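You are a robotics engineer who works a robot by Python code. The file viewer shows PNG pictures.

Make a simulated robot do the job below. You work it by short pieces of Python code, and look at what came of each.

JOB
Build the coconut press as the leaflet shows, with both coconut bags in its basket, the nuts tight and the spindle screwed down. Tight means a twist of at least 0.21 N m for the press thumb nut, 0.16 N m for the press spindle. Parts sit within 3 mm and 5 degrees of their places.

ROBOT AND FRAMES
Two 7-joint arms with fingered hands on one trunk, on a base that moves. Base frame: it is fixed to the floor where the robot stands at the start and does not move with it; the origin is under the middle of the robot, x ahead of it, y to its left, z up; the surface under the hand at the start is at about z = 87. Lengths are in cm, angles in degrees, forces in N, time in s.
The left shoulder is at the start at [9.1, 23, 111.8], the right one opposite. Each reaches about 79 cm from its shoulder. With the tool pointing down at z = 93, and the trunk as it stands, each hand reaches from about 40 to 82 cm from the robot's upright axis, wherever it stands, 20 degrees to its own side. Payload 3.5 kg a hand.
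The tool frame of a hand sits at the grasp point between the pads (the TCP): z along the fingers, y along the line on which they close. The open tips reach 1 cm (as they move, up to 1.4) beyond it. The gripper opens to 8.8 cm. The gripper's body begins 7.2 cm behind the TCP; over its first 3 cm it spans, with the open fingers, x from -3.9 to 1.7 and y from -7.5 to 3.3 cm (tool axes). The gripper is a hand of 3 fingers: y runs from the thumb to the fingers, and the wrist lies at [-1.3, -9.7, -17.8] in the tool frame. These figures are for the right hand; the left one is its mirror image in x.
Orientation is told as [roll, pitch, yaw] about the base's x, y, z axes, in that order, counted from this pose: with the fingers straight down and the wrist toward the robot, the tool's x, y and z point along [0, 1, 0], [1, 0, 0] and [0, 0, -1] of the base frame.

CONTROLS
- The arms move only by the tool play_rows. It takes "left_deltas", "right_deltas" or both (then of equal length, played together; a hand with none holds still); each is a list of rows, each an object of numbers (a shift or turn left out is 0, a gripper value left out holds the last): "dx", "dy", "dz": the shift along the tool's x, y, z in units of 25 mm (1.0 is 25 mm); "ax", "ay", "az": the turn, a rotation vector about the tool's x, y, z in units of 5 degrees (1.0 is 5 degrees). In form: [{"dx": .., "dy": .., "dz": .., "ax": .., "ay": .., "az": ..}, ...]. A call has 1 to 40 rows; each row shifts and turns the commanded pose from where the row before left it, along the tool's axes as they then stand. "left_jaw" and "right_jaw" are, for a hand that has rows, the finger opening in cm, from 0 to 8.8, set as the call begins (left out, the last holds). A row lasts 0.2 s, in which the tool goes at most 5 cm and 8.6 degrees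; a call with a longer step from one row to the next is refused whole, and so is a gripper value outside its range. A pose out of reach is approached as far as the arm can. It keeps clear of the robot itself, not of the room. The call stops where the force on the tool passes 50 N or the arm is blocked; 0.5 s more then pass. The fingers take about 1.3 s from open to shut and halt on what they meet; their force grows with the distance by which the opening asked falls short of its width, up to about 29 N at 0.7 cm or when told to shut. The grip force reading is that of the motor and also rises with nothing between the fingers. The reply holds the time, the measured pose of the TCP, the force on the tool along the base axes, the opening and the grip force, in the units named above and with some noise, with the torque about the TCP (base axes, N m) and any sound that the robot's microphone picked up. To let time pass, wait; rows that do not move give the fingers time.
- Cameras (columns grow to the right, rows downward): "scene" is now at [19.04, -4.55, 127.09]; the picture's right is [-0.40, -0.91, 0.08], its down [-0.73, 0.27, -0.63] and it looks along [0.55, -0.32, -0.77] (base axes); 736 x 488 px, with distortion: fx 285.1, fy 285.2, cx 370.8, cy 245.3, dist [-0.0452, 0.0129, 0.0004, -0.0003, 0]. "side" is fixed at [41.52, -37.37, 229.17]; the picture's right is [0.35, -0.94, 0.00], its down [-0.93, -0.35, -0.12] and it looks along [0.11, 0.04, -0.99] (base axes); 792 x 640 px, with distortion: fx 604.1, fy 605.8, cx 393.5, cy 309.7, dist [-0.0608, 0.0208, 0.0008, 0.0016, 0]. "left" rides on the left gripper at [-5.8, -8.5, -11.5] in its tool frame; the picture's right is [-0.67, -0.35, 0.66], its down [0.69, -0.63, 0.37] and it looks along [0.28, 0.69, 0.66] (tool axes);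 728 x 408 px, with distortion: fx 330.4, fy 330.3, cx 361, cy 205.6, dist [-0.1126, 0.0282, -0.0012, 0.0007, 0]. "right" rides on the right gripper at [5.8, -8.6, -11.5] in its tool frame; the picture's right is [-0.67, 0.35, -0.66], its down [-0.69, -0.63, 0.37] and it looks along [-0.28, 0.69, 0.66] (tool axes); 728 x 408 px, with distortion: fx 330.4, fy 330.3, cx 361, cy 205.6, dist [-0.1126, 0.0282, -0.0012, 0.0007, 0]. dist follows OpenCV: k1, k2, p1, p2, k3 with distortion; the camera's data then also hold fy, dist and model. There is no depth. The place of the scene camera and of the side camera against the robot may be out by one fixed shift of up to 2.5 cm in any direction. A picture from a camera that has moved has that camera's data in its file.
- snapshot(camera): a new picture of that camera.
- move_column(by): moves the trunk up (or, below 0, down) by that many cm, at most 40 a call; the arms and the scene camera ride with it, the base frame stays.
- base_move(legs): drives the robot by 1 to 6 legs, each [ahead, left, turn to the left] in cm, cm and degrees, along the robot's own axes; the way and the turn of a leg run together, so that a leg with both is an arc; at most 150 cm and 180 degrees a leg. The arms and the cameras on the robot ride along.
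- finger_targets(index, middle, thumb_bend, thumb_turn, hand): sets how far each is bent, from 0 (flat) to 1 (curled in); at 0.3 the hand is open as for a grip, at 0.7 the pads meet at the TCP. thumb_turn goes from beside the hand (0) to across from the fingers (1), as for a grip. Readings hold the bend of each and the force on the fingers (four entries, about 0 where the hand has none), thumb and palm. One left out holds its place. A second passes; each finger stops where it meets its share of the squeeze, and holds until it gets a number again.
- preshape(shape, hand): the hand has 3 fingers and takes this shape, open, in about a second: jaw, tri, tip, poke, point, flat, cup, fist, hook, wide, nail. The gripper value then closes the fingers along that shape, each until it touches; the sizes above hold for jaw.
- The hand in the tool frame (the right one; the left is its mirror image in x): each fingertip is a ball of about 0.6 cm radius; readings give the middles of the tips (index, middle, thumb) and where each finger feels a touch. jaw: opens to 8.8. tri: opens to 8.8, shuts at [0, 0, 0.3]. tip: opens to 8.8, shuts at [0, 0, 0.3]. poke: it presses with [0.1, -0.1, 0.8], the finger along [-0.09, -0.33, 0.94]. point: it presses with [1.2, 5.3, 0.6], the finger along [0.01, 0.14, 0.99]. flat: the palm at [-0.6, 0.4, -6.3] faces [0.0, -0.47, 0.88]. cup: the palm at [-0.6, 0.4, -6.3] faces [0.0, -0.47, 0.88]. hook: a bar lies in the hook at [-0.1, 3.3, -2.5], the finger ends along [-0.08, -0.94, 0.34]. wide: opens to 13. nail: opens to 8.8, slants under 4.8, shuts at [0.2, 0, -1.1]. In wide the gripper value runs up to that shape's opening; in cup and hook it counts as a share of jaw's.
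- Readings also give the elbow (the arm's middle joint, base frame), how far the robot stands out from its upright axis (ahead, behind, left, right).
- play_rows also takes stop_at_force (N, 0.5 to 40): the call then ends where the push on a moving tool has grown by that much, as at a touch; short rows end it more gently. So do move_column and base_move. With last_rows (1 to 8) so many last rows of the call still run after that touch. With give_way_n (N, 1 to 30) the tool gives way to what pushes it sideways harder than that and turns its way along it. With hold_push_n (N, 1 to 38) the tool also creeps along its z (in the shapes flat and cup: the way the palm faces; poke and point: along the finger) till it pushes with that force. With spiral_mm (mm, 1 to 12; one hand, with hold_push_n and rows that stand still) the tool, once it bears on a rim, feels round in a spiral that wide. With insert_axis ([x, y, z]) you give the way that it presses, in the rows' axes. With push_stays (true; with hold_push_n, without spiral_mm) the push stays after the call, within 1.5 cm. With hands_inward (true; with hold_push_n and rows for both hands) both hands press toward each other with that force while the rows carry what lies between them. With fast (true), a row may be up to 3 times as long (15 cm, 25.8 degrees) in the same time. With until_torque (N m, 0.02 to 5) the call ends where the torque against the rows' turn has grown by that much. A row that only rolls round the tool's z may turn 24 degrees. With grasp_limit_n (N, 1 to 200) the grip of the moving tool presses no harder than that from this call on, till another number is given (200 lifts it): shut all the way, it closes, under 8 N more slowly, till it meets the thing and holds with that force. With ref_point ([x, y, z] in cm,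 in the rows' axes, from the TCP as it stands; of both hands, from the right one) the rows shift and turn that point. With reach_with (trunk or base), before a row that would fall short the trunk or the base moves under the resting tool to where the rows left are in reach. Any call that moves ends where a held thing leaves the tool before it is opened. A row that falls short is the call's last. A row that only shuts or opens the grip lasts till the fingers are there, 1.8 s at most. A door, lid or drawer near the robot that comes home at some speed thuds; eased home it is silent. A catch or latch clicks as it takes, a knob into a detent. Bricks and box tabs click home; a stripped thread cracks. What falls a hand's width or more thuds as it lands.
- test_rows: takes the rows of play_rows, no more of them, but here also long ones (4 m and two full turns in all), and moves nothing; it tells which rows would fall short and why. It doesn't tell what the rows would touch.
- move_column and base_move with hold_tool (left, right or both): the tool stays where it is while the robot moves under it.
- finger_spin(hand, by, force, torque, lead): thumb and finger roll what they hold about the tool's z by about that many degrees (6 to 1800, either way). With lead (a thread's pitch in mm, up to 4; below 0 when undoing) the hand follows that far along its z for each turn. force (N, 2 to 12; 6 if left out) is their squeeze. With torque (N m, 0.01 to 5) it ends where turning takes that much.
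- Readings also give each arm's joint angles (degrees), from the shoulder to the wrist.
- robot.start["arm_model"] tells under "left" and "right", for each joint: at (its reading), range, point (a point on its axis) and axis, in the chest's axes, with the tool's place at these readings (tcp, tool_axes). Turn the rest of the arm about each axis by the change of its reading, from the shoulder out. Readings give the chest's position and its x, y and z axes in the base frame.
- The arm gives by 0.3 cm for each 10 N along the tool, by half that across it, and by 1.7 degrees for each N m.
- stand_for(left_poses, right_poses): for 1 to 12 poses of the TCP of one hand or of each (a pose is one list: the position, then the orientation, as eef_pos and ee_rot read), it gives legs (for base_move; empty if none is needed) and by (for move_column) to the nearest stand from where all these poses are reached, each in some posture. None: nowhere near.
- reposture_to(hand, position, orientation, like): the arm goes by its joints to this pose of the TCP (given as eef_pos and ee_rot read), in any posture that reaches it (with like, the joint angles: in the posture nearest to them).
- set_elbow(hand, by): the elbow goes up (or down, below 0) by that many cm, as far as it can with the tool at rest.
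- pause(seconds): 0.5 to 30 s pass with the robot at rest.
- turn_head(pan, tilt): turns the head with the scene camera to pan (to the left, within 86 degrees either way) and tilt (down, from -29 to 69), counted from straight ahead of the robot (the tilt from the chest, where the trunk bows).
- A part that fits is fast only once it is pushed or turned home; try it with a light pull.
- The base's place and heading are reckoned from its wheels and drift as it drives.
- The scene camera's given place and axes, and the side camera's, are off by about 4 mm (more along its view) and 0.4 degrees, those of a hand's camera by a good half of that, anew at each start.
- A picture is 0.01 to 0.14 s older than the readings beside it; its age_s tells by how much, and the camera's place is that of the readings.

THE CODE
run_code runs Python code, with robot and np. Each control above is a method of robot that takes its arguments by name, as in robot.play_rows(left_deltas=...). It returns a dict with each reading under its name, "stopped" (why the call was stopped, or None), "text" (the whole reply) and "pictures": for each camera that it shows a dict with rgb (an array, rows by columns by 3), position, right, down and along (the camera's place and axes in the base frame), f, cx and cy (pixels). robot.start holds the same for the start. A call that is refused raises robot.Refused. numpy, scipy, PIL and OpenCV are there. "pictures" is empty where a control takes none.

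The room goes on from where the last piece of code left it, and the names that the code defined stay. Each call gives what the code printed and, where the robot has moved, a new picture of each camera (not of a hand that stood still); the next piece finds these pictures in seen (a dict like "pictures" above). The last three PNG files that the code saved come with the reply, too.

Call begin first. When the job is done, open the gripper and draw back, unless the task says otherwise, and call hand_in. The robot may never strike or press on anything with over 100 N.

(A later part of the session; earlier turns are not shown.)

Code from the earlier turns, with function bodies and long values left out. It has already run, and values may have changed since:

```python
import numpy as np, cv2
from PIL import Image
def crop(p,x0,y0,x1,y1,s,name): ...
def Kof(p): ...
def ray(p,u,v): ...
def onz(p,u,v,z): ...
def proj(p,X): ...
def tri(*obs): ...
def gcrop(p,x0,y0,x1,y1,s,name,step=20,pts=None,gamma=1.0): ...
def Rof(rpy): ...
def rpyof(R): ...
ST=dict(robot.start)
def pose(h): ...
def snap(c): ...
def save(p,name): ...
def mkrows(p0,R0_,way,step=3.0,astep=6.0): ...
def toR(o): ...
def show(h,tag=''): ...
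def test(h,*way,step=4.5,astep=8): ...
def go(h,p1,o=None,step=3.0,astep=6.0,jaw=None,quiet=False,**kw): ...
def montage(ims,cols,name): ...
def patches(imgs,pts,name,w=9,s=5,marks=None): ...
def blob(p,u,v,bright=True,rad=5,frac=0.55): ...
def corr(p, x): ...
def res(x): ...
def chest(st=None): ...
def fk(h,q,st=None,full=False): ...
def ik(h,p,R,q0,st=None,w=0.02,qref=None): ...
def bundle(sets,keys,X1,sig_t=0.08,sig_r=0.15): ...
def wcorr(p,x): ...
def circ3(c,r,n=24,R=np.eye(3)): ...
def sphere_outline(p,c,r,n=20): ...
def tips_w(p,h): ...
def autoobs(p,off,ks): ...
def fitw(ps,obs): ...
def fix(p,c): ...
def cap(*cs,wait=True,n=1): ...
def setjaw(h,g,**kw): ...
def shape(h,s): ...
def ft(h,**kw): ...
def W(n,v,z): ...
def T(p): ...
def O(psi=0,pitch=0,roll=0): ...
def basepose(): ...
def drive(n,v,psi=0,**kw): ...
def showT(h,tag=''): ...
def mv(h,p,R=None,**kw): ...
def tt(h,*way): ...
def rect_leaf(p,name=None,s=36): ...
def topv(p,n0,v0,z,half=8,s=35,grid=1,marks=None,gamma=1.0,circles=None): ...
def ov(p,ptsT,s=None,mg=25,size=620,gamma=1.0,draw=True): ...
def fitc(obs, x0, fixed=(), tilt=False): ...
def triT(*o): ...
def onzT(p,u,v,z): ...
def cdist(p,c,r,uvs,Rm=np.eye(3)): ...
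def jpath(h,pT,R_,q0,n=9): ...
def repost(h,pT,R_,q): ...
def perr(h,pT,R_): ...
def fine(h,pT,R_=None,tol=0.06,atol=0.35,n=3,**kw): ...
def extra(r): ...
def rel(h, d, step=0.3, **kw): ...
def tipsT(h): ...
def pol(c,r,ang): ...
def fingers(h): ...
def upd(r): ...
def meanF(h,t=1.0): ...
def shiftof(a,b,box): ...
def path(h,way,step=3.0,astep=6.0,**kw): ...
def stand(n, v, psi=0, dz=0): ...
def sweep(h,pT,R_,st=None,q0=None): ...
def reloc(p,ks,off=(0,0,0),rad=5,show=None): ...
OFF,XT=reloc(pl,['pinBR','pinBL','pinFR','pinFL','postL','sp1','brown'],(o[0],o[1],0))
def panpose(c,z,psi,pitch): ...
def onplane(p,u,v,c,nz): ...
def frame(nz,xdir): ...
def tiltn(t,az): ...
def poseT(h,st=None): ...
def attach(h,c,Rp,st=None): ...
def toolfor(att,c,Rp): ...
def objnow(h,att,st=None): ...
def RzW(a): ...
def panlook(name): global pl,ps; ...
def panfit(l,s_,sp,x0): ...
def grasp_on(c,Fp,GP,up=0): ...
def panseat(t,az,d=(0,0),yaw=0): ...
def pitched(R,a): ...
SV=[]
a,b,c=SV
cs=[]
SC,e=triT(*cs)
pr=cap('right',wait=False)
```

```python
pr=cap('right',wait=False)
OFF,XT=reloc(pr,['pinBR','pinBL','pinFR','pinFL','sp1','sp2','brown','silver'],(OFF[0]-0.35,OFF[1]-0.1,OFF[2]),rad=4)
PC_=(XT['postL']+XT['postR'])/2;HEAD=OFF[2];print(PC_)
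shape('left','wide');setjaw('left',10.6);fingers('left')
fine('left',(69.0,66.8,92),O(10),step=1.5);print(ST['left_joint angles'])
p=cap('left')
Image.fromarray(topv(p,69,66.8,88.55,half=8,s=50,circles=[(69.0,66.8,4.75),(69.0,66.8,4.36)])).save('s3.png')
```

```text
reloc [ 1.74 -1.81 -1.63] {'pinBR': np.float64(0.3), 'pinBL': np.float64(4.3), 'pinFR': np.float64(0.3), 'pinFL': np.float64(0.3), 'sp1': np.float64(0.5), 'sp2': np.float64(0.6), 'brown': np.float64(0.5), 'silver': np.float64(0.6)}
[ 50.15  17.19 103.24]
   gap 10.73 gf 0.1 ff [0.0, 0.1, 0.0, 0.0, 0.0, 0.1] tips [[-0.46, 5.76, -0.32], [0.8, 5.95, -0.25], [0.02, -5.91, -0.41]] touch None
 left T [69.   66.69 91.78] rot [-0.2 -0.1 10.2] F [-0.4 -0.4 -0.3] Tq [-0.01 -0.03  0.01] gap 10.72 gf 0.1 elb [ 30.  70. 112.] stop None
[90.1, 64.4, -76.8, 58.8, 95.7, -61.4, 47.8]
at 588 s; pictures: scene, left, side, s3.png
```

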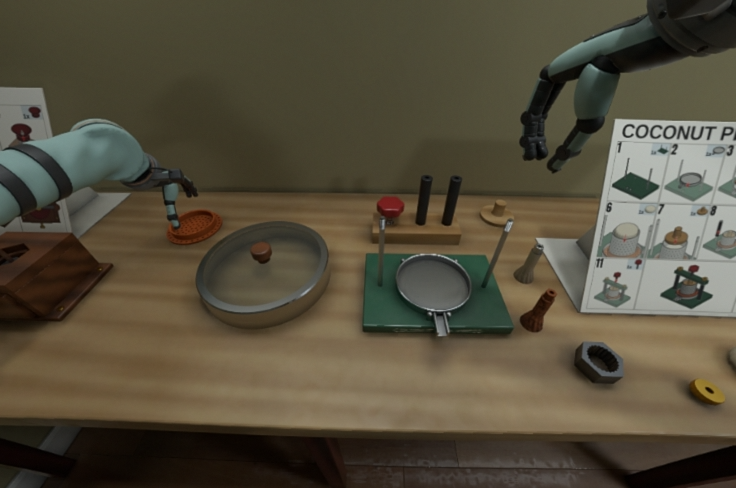

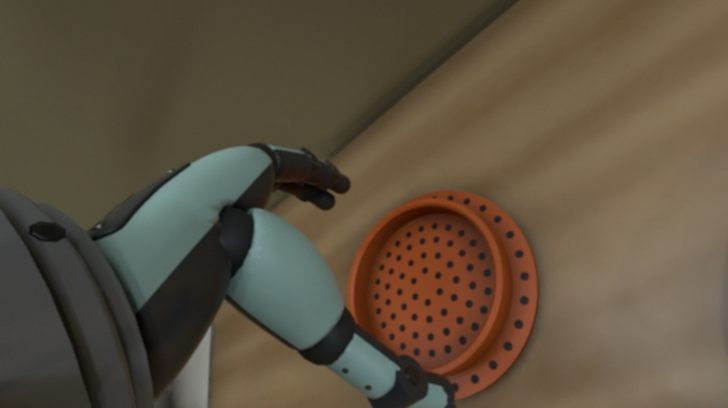

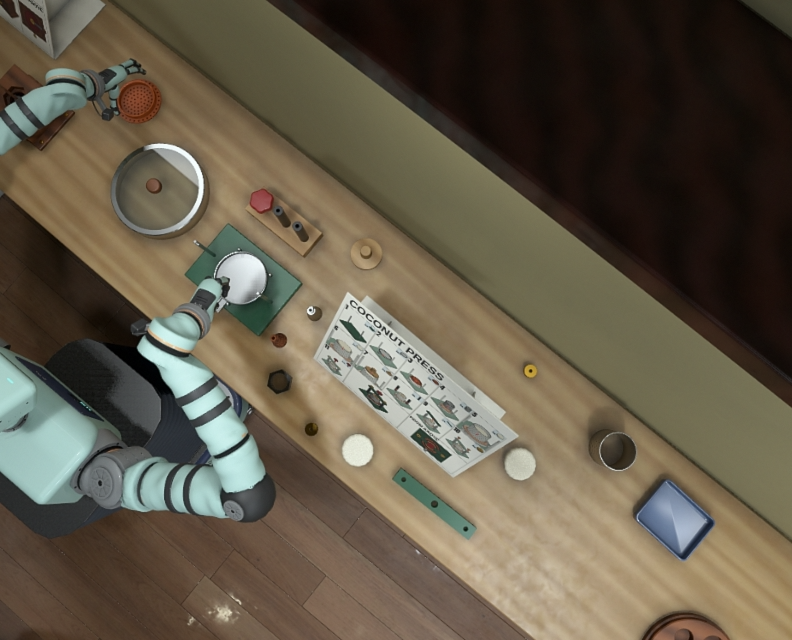

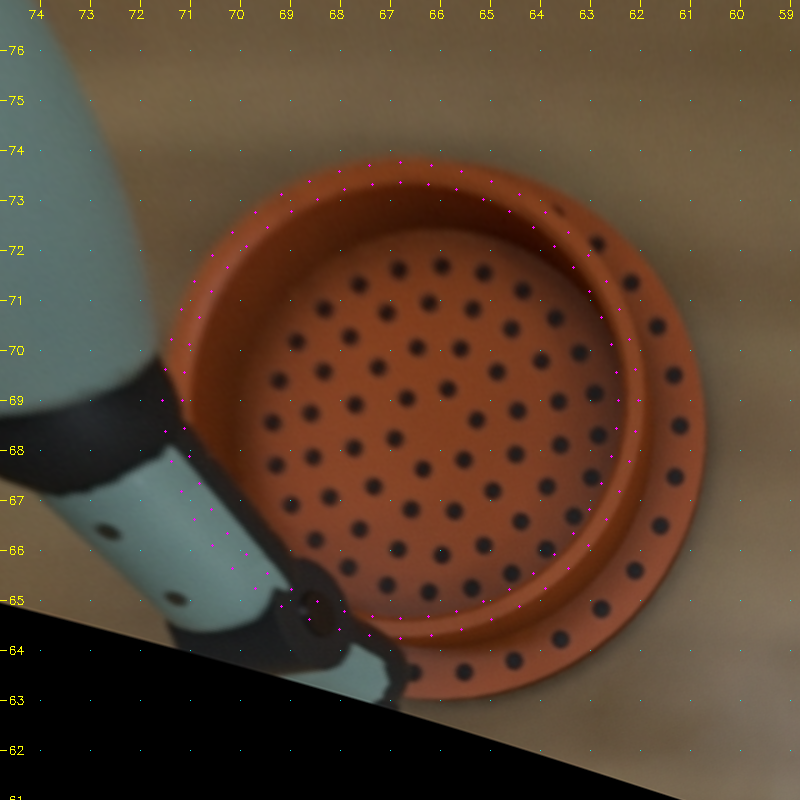

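```python
fine('left',(68.98,66.55,88.6),O(10),step=0.5,stop_at_force=3,n=2);fingers('left')
rel('left',(0,0,-1.1),step=0.07,stop_at_force=2.5);fingers('left');print(tipsT('left'))
rel('left',(0,0,0.38),step=0.1)
setjaw('left',0,grasp_limit_n=10);upd(robot.pause(seconds=0.5));fingers('left');showT('left')
seq=[cap('left')]
rel('left',(0,0,1.5),step=0.3);fingers('left')
upd(robot.pause(seconds=3));seq.append(cap('left'));fingers('left');print(meanF('left'))
montage([gcrop(q,270,130,560,408,2.5,None) for q in seq],2,'s4.png')
```

```text
left T [69.04 66.43 88.49] rot [-0.2  0.2 10. ] F [-0.5  0.3 -0.2] Tq [-0.02  0.   -0.01] gap 10.72 gf 0.0 elb [ 31.  70. 110.] stop None
   gap 10.72 gf 0.0 ff [0.1, 0.1, 0.1, 0.0, 0.0, 0.1] tips [[-0.46, 5.76, -0.32], [0.8, 5.95, -0.25], [0.02, -5.91, -0.41]] touch None
  >> stopped in row 14 (left hand): the force on the tool changed by as much as was asked; the commanded pose now lies on the row's line, as far along as the tool got
 left T [68.93 66.51 87.68] rot [-0.2  0.   9.9] F [0.4 0.5 2.5] Tq [-0.01 -0.06  0.03] gap 10.66 gf 0.2 elb [ 31.  70. 110.] stop stopped in row 14 (left hand): the force on the tool changed by as much as was asked; the commanded pose now lies on the row's line, as far along as the tool got
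   gap 10.66 gf 0.2 ff [0.1, 1.6, 0.0, 0.0, 0.5, 0.0] tips [[-0.46, 5.76, -0.32], [0.8, 5.95, -0.25], [-0.09, -5.99, -0.3]] touch [None, [0.84, 5.7, 0.22], [-0.13, -5.82, 0.17]]
[[74.68 67.04 88.  ]
 [74.65 68.32 87.93]
 [63.04 65.39 87.98]]
 left T [68.82 66.51 88.15] rot [-0.1  0.2 10.1] F [0.3 0.6 0. ] Tq [-0.02 -0.01 -0.03] gap 10.59 gf 0.0 elb [ 31.  70. 110.] stop None
   gap 9.29 gf 9.9 ff [7.0, 5.0, 0.1, 0.0, 11.6, 0.0] tips [[-0.5, 5.1, 0.2], [0.92, 5.39, 0.19], [0.0, -5.34, 0.01]] touch [[-0.51, 4.56, -0.56], [0.77, 5.61, 0.72], [0.03, -4.78, -0.65]]
 left T [68.99 66.47 88.15] rot [-0.1 -0.2 10.1] F [-0.2  0.3  2.9] Tq [ 0.06 -0.14 -0.02] gap 9.29 gf 9.9 elb [ 31.  70. 110.] stop None
 left T [68.92 66.6  89.46] rot [ 0.   0.1 10. ] F [ 0.3 -0.5 -0.7] Tq [-0.05  0.03  0.  ] gap 9.07 gf 9.9 elb [ 30.  70. 110.] stop None
   gap 9.07 gf 9.9 ff [6.7, 4.6, 0.1, 0.0, 11.0, 0.0] tips [[-0.43, 5.05, 0.24], [0.96, 5.22, 0.27], [-0.09, -5.54, 0.0]] touch [[-0.51, 4.4, -0.58], [0.65, 5.5, 0.88], [-0.03, -4.94, -0.59]]
   gap 9.12 gf 9.7 ff [6.1, 5.3, 0.0, 0.1, 11.5, 0.1] tips [[-0.43, 5.05, 0.24], [0.96, 5.22, 0.27], [0.03, -5.32, -0.02]] touch [[-0.51, 4.5, -0.59], [0.56, 5.65, 0.85], [0.0, -4.95, -0.72]]
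(array([-0.63,  0.  , -1.  ]), array([0.01, 0.  , 0.  ]))
at 603 s; pictures: scene, left, side, s4.png
```

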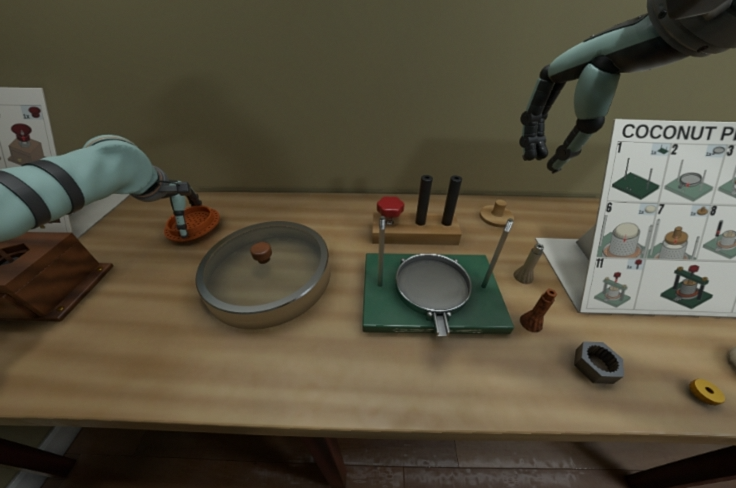

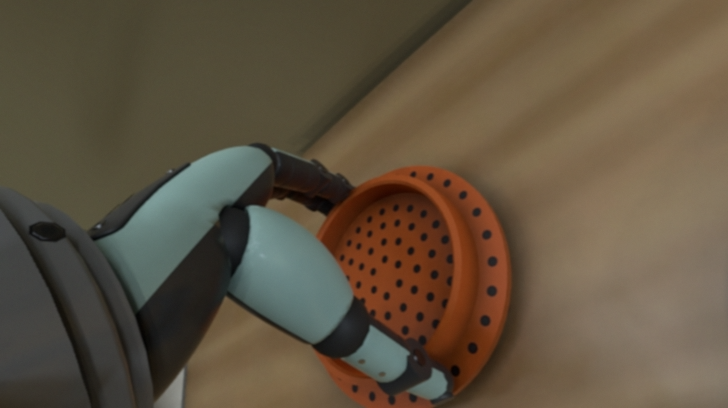

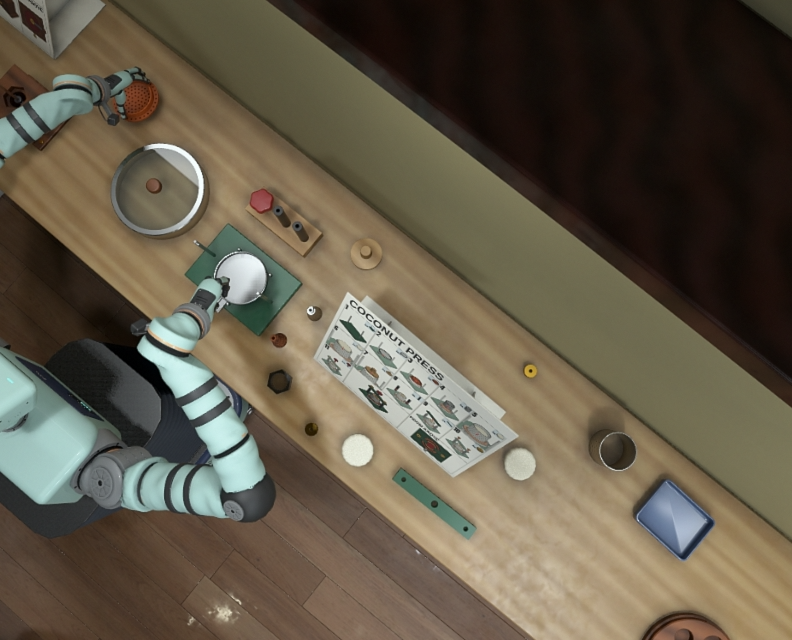

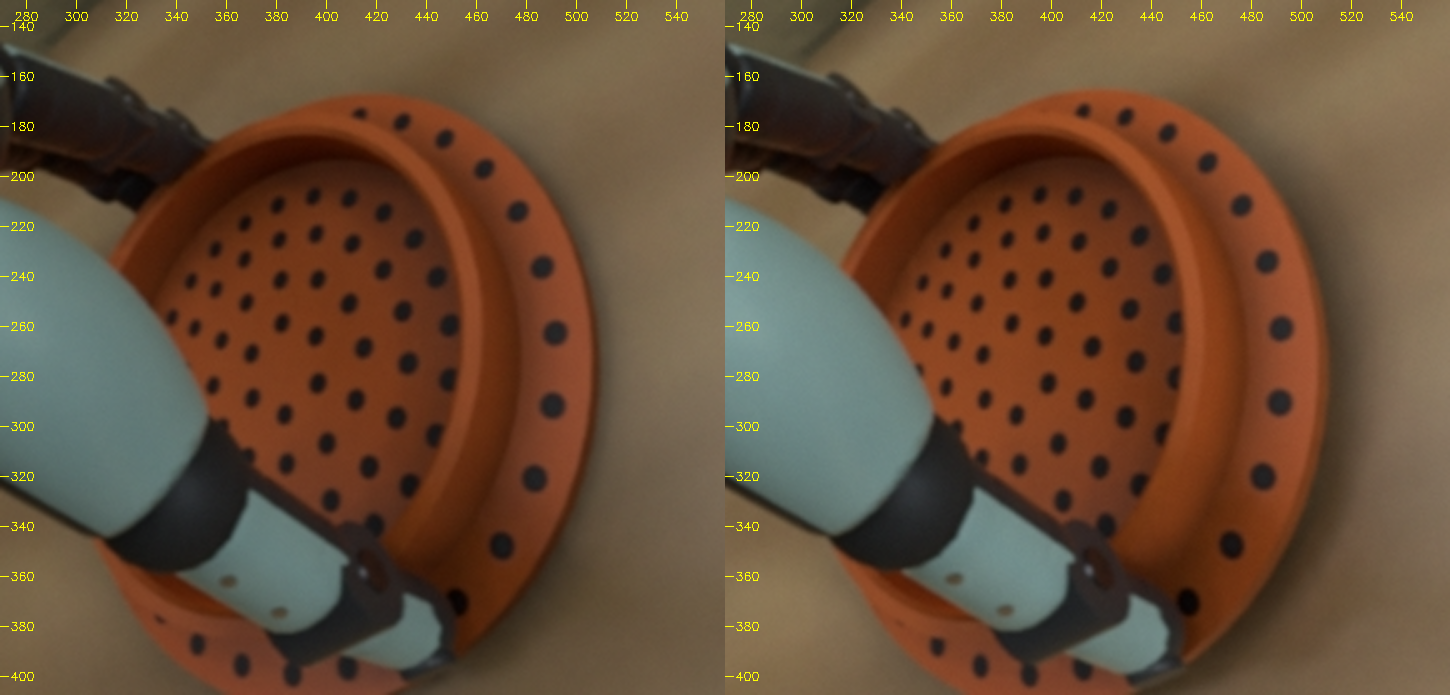

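```python
print(tt('right',((42,-1,110),O(55,10))))
mv('right',(42,-1,110),O(55,10));print(ST['right_joint angles'])
def dotfit(p,c0,Rm0=np.eye(3)):
    # fit the strainer pose from its dark dots (rings of known radius found on the bench)
    pass
way=[((66,66,100),O(10)),((56,42,106.5),O(0)),((PC_[0],PC_[1]+2,106.5),O(-8))]
t=tt('left',*way);print(t)
if t.startswith('every'):
    path('left',way,step=1.5,astep=3);fingers('left');print(ST['left_joint angles'])
    fine('left',(PC_[0]-0.1,PC_[1]-0.1,96),O(-8),step=1.0,stop_at_force=4,n=1);fingers('left');print(ST['left_joint angles'])
    pl,pr,ps=cap('left','right','scene')
```

```text
every row is in reach
 right T [ 41.99  -1.07 109.95] rot [-0.2  9.8 55.1] F [ 0.  -0.1  0. ] Tq [ 0.02  0.02 -0.01] gap 1.15 gf 0.1 elb [ 16. -22. 120.] stop None
[100.0, 95.8, -59.3, 107.3, 150.1, -97.4, 14.6]
every row is in reach
 left T [ 50.    19.01 106.28] rot [ 0.   0.1 -8.1] F [-0.1 -0.3  0. ] Tq [-0.02 -0.01  0.02] gap 9.01 gf 10.0 elb [ 34.  50. 124.] stop None
   gap 9.01 gf 10.0 ff [6.7, 2.2, 0.0, 0.0, 8.6, 0.0] tips [[-0.43, 5.05, 0.24], [0.96, 4.85, 0.37], [-0.11, -5.37, 0.05]] touch [[-0.45, 4.51, -0.51], [0.91, 4.54, 0.29], [-0.09, -4.8, -0.62]]
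[125.8, 31.0, -80.8, 87.3, 108.3, -95.3, 107.5]
 left T [50.18 17.18 96.03] rot [ 0.  -0.4 -7.7] F [-0.3 -0.8 -0.5] Tq [-0.   -0.03  0.  ] gap 9.01 gf 9.7 elb [ 36.  48. 119.] stop None
   gap 9.01 gf 9.7 ff [6.7, 2.4, 0.0, 0.0, 8.8, 0.0] tips [[-0.43, 5.05, 0.24], [0.96, 4.85, 0.37], [-0.11, -5.37, 0.05]] touch [[-0.48, 4.41, -0.43], [0.86, 4.47, 0.32], [-0.02, -4.82, -0.58]]
[117.3, 24.8, -86.3, 88.9, 94.5, -88.9, 114.1]
at 621 s; pictures: scene, right, left, side
```

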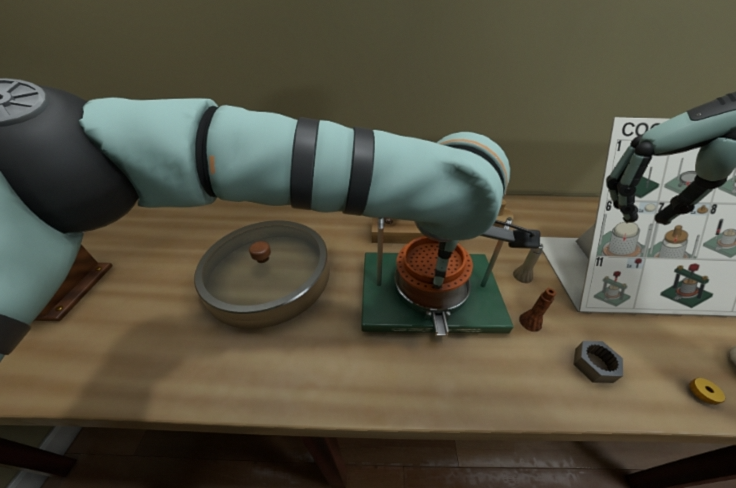

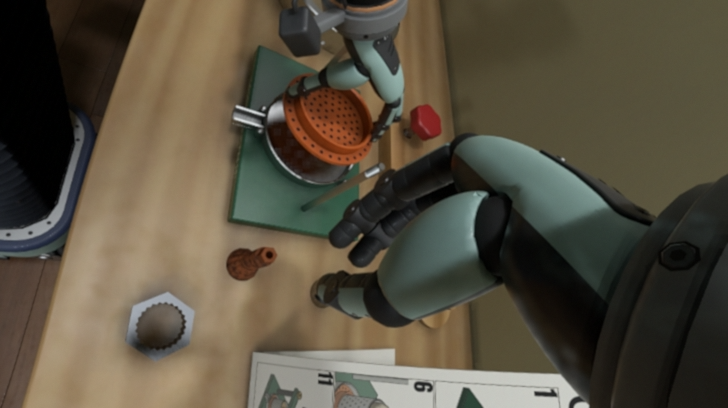

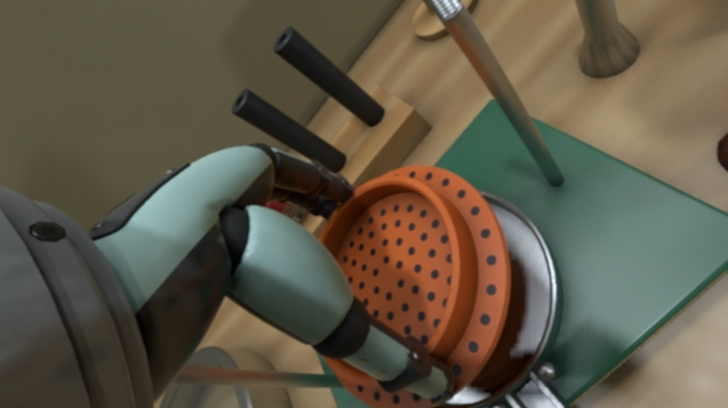

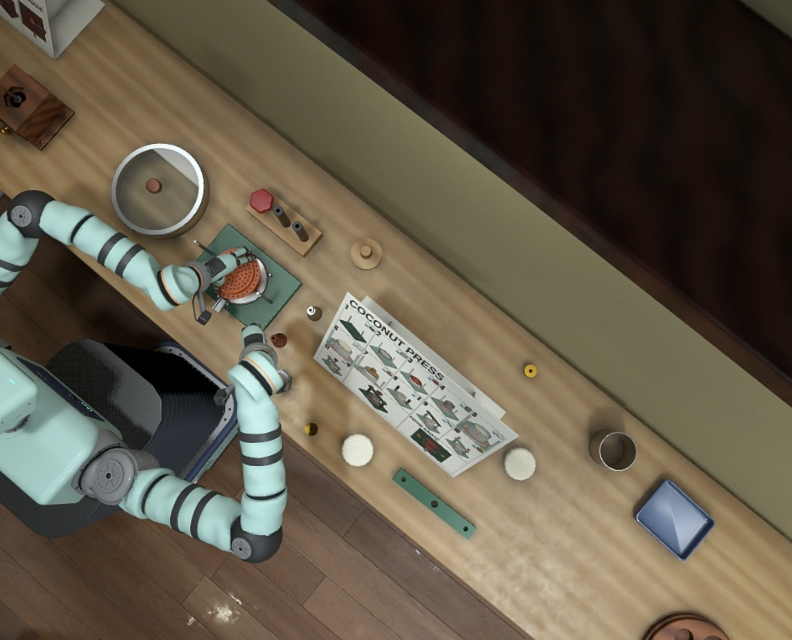

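```python
pT=T(pose('left')[0]);zf=pT[2]-0.78;PANS=np.array([PC_[0]-0.11,PC_[1]])
montage([topv(pl,*PANS,zf,half=7.5,s=48,circles=[(*pT[:2],5.83)],marks=[pT]),topv(pl,*PANS,90.8,half=7.5,s=48,circles=[(*PANS,6.13)]),topv(pr,*PANS,zf,half=7.5,s=48,circles=[(*pT[:2],5.83)],marks=[pT]),topv(pr,*PANS,90.8,half=7.5,s=48,circles=[(*PANS,6.13)])],2,'s5.png')
```

```text
at 621 s; pictures: s5.png
```

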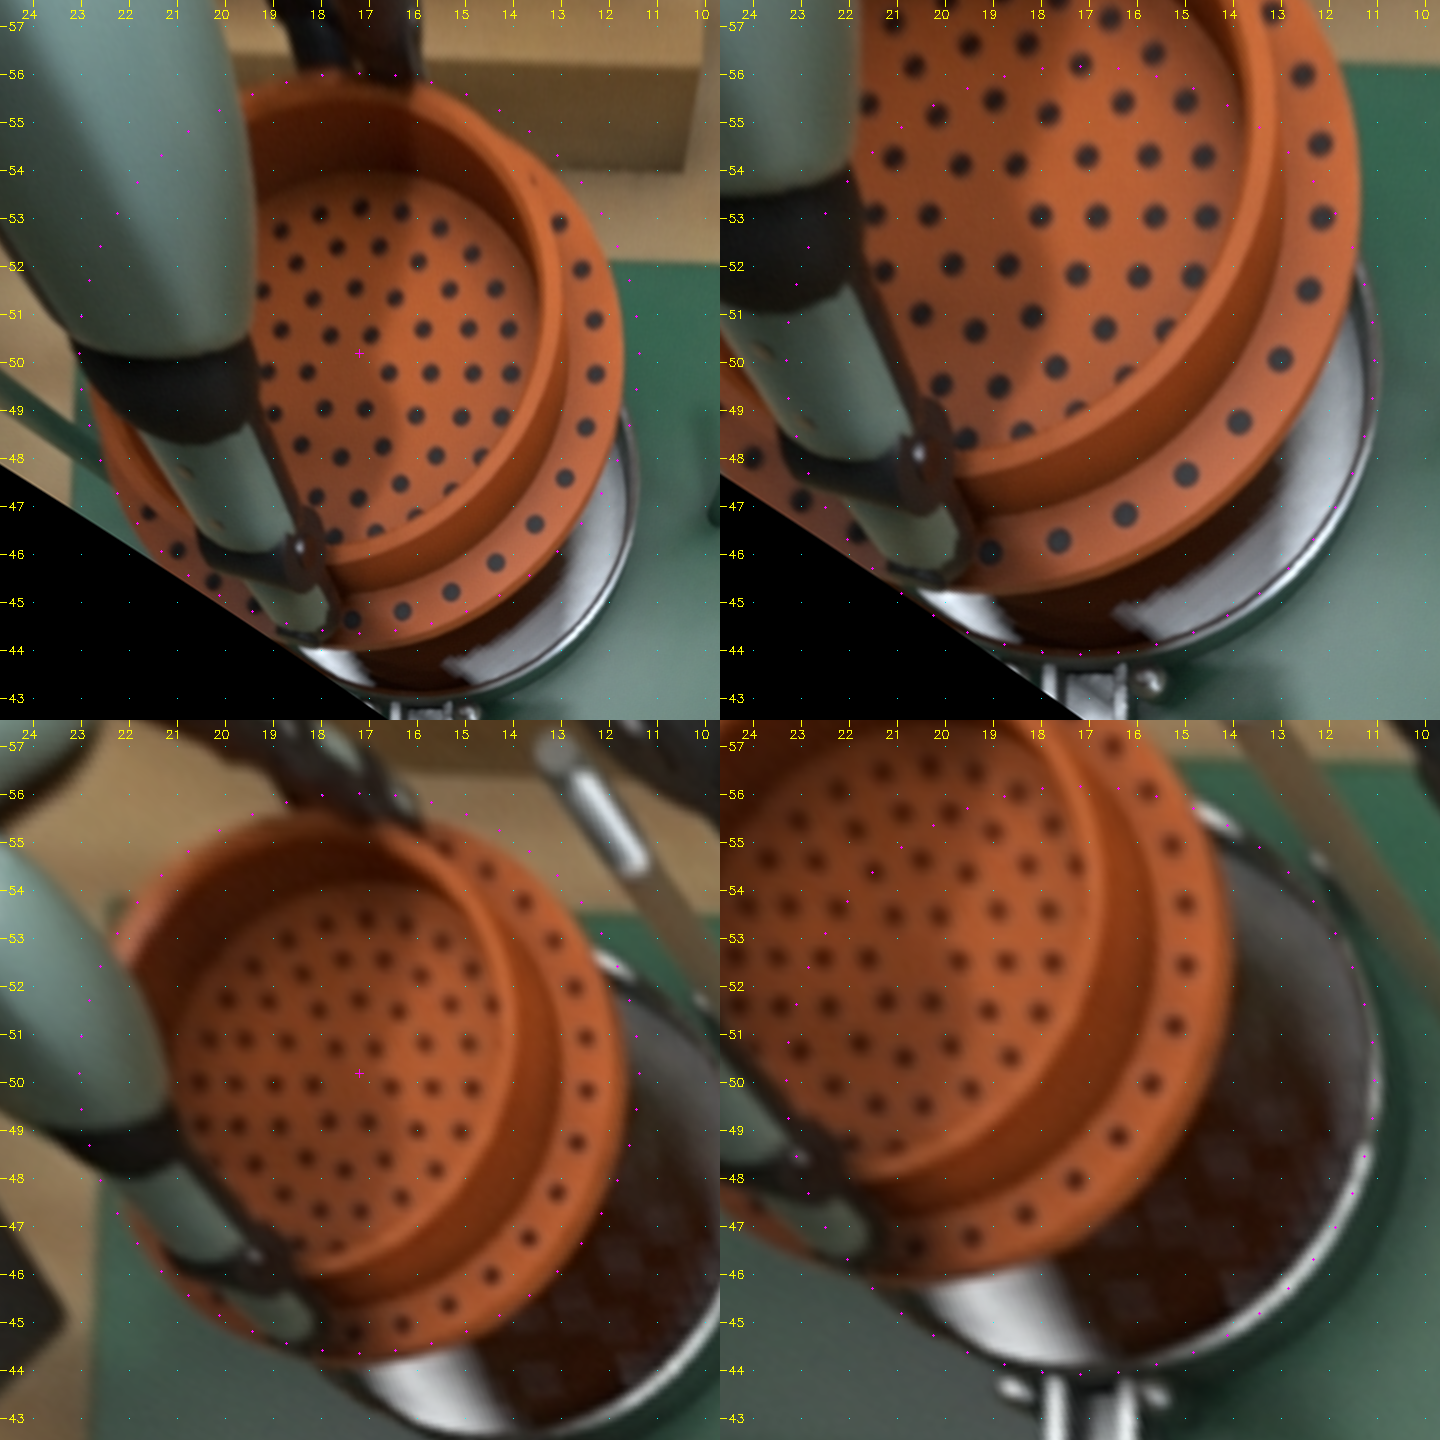

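```python
tg=np.array([50.40,16.93])
fine('left',(*tg,92.6),O(-8),step=0.5,stop_at_force=3,n=3,tol=0.08);fingers('left')
pl,pr=cap('left','right');pT=T(pose('left')[0]);zf=pT[2]-0.78
montage([topv(q,*PANS,z,half=7.5,s=48,circles=[(*PANS,r_)],marks=[PANS]) for q in (pl,pr) for z,r_ in((zf,5.83),(90.8,6.13))],2,'s6.png')
```

```text
left T [50.35 16.92 92.56] rot [-0.1 -0.1 -8. ] F [-0.8 -0.2  0.2] Tq [ 0.02 -0.    0.04] gap 8.37 gf 10.1 elb [ 36.  47. 117.] stop None
   gap 8.37 gf 10.1 ff [8.8, 2.9, 0.0, 0.0, 12.1, 0.0] tips [[-0.48, 4.99, 0.21], [1.05, 4.96, 0.3], [-0.09, -5.16, 0.05]] touch [[-0.41, 4.56, -0.58], [0.92, 4.61, 0.27], [0.1, -4.75, -0.47]]
at 625 s; pictures: scene, left, side, s6.png
```

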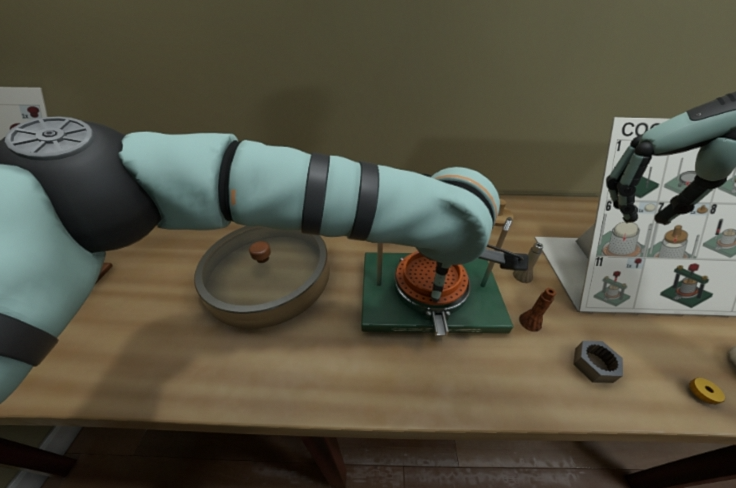

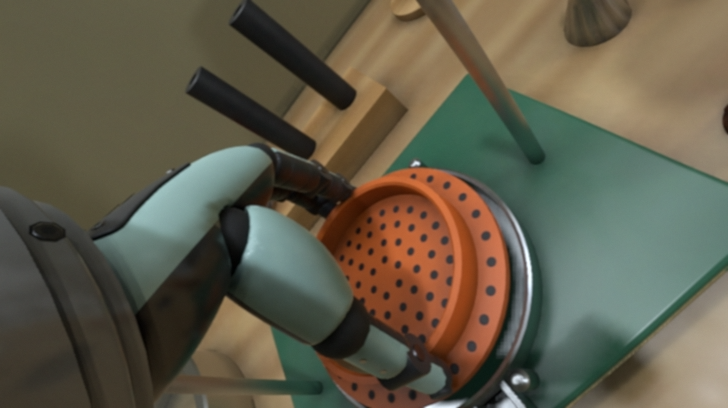

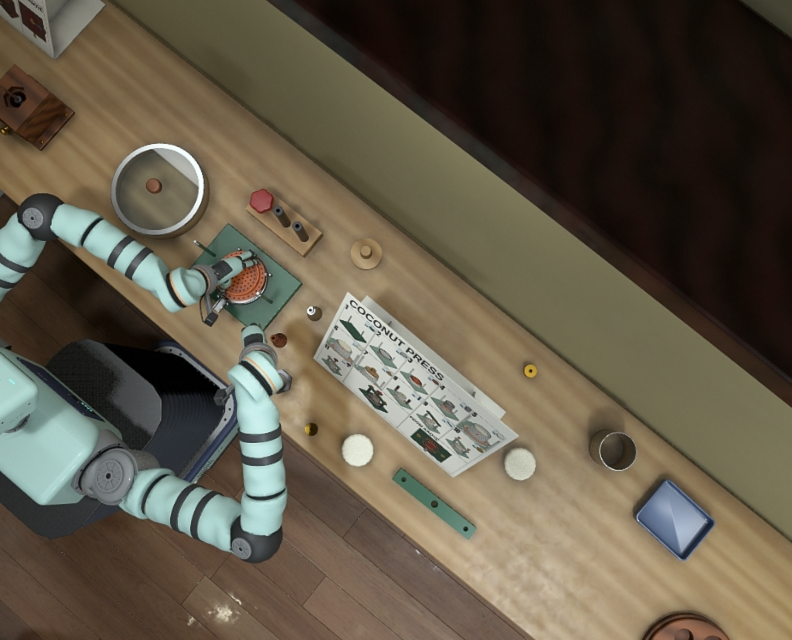

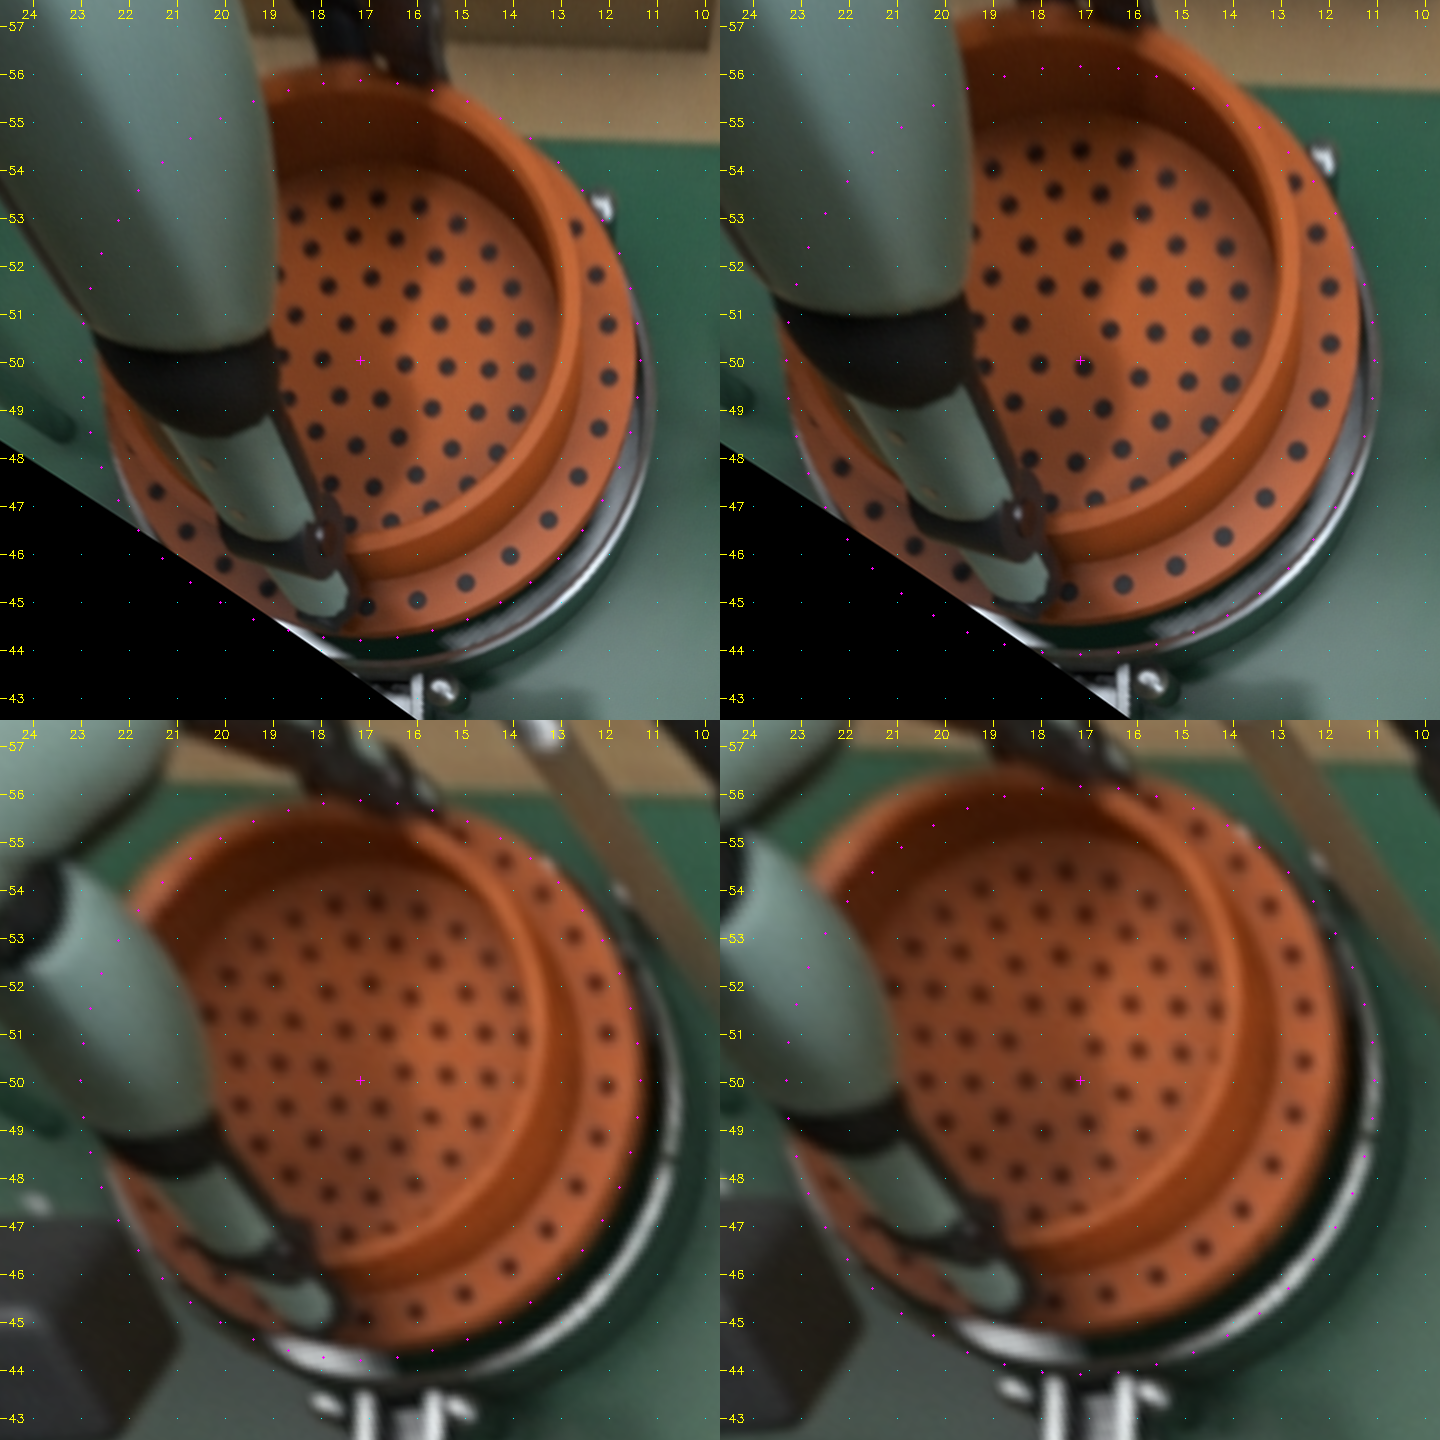

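```python
import inspect,time
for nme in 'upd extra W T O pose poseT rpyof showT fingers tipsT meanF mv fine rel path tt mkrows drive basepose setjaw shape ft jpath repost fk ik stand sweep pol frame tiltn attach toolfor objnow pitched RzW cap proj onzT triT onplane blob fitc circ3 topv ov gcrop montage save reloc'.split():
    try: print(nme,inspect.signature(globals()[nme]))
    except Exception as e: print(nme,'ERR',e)
showT('left');showT('right');print(basepose())
print(XT)
print(ST.keys())
```

```text
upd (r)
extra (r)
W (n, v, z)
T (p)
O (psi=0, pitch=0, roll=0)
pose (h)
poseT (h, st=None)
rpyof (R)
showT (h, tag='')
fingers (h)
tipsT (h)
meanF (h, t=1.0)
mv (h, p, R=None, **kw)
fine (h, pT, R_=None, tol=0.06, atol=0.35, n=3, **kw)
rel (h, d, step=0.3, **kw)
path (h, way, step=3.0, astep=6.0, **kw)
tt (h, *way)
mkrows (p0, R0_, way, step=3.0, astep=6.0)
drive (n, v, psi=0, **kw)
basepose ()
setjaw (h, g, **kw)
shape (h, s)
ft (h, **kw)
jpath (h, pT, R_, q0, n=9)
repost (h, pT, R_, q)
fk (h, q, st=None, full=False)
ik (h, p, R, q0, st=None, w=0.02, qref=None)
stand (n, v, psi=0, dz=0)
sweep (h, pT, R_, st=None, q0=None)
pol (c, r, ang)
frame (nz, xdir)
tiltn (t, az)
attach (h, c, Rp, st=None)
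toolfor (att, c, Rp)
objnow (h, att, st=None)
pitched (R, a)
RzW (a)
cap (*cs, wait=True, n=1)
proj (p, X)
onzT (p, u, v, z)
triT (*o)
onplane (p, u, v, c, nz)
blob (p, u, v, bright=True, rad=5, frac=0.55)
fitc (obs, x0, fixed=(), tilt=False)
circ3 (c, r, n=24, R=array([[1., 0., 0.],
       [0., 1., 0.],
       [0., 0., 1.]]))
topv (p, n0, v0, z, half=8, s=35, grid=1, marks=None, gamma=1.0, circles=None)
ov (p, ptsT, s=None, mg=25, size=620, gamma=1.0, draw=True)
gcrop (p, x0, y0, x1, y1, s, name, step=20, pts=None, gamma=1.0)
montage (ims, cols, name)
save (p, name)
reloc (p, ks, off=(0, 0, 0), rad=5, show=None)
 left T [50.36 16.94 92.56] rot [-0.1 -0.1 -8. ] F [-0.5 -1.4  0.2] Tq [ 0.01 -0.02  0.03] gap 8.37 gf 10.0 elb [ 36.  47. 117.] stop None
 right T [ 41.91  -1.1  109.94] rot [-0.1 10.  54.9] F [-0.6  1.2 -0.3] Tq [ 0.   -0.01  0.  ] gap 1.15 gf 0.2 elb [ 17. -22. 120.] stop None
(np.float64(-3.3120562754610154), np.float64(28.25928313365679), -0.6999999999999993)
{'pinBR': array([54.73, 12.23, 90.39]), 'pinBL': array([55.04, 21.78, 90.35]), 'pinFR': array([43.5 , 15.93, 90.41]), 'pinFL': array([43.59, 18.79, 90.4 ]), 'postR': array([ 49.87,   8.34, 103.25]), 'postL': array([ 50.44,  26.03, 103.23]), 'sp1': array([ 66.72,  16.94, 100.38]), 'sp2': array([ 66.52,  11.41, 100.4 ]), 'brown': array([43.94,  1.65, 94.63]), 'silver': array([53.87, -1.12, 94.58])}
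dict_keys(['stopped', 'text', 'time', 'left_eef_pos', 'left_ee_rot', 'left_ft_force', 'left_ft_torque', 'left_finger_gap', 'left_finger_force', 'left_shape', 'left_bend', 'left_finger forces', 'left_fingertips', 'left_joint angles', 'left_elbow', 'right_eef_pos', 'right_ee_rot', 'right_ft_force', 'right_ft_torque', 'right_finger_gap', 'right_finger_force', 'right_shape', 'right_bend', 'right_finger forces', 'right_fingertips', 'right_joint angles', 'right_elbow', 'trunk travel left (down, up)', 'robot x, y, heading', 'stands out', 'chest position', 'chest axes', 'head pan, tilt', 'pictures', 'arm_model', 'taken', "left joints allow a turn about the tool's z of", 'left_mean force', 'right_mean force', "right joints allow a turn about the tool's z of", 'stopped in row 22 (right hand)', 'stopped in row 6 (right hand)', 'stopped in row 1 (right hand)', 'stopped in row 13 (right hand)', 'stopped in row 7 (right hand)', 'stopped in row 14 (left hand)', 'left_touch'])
at 625 s; pictures: none, as the robot has not moved
```

```python
print(tipsT('left'))
r=rel('left',(0,0,-1.5),step=0.1,stop_at_force=3)
showT('left'); print(tipsT('left')); fingers('left')
c=cap('left','right','scene')
print(type(c))
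```

```text
[[55.23 15.77 92.36]
 [55.42 17.29 92.27]
 [45.24 17.57 92.5 ]]
  >> stopped in row 6 (left hand): the force on the tool changed by as much as was asked; the commanded pose now lies on the row's line, as far along as the tool got
 left T [50.48 16.79 92.34] rot [-0.  -0.2 -8. ] F [0.4 0.1 0.3] Tq [0.04 0.03 0.01] gap 8.95 gf 10.1 elb [ 36.  48. 116.] stop stopped in row 6 (left hand): the force on the tool changed by as much as was asked; the commanded pose now lies on the row's line, as far along as the tool got
 left T [50.48 16.79 92.34] rot [-0.  -0.2 -8. ] F [0.4 0.1 0.3] Tq [0.04 0.03 0.01] gap 8.95 gf 10.1 elb [ 36.  48. 116.] stop stopped in row 6 (left hand): the force on the tool changed by as much as was asked; the commanded pose now lies on the row's line, as far along as the tool got
[[55.22 15.6  92.25]
 [55.49 16.98 92.08]
 [45.11 17.58 92.35]]
   gap 8.95 gf 10.1 ff [7.3, 2.3, 0.0, 0.0, 8.8, 0.1] tips [[-0.52, 4.86, 0.11], [0.89, 4.93, 0.28], [0.04, -5.43, -0.03]] touch [[-0.36, 4.38, -0.46], [0.89, 4.47, 0.29], [0.08, -4.83, -0.46]]
<class 'list'>
at 627 s; pictures: scene, side
```

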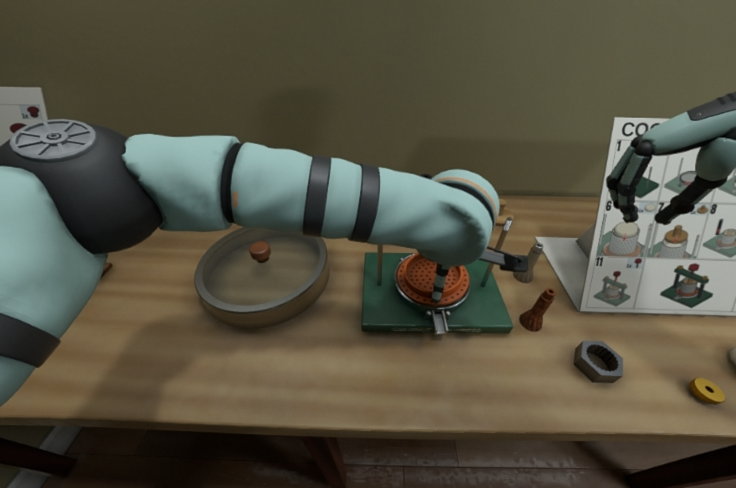

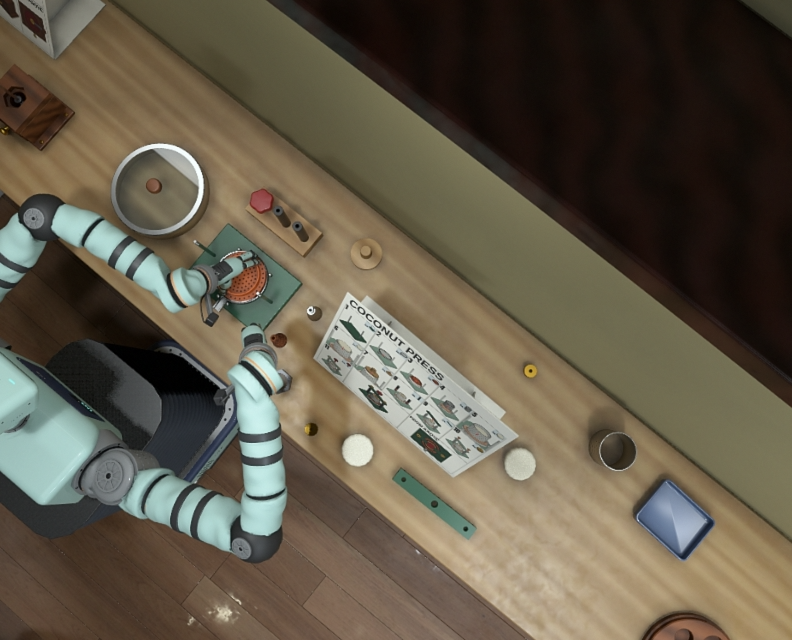

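```python
pl,pr,ps=cap('left','right','scene')
pts=[(50.05+7*np.cos(a),17.15+7*np.sin(a),z) for a in np.linspace(0,6.28,12) for z in (89,94)]
a=ov(pl,pts,size=700,draw=False); b=ov(pr,pts,size=700,draw=False)
montage([a,b],2,'s3_a1.png')
showT('left');print(meanF('left',1.0))
```

```text
left T [50.44 16.78 92.35] rot [-0.1 -0.1 -8.1] F [-0.8 -0.2  0.6] Tq [ 0.02 -0.02  0.  ] gap 8.25 gf 10.2 elb [ 36.  47. 116.] stop None
(array([ 0.51,  0.06, -0.9 ]), array([ 0.02, -0.06,  0.  ]))
at 629 s; pictures: scene, left, side, s3_a1.png
```

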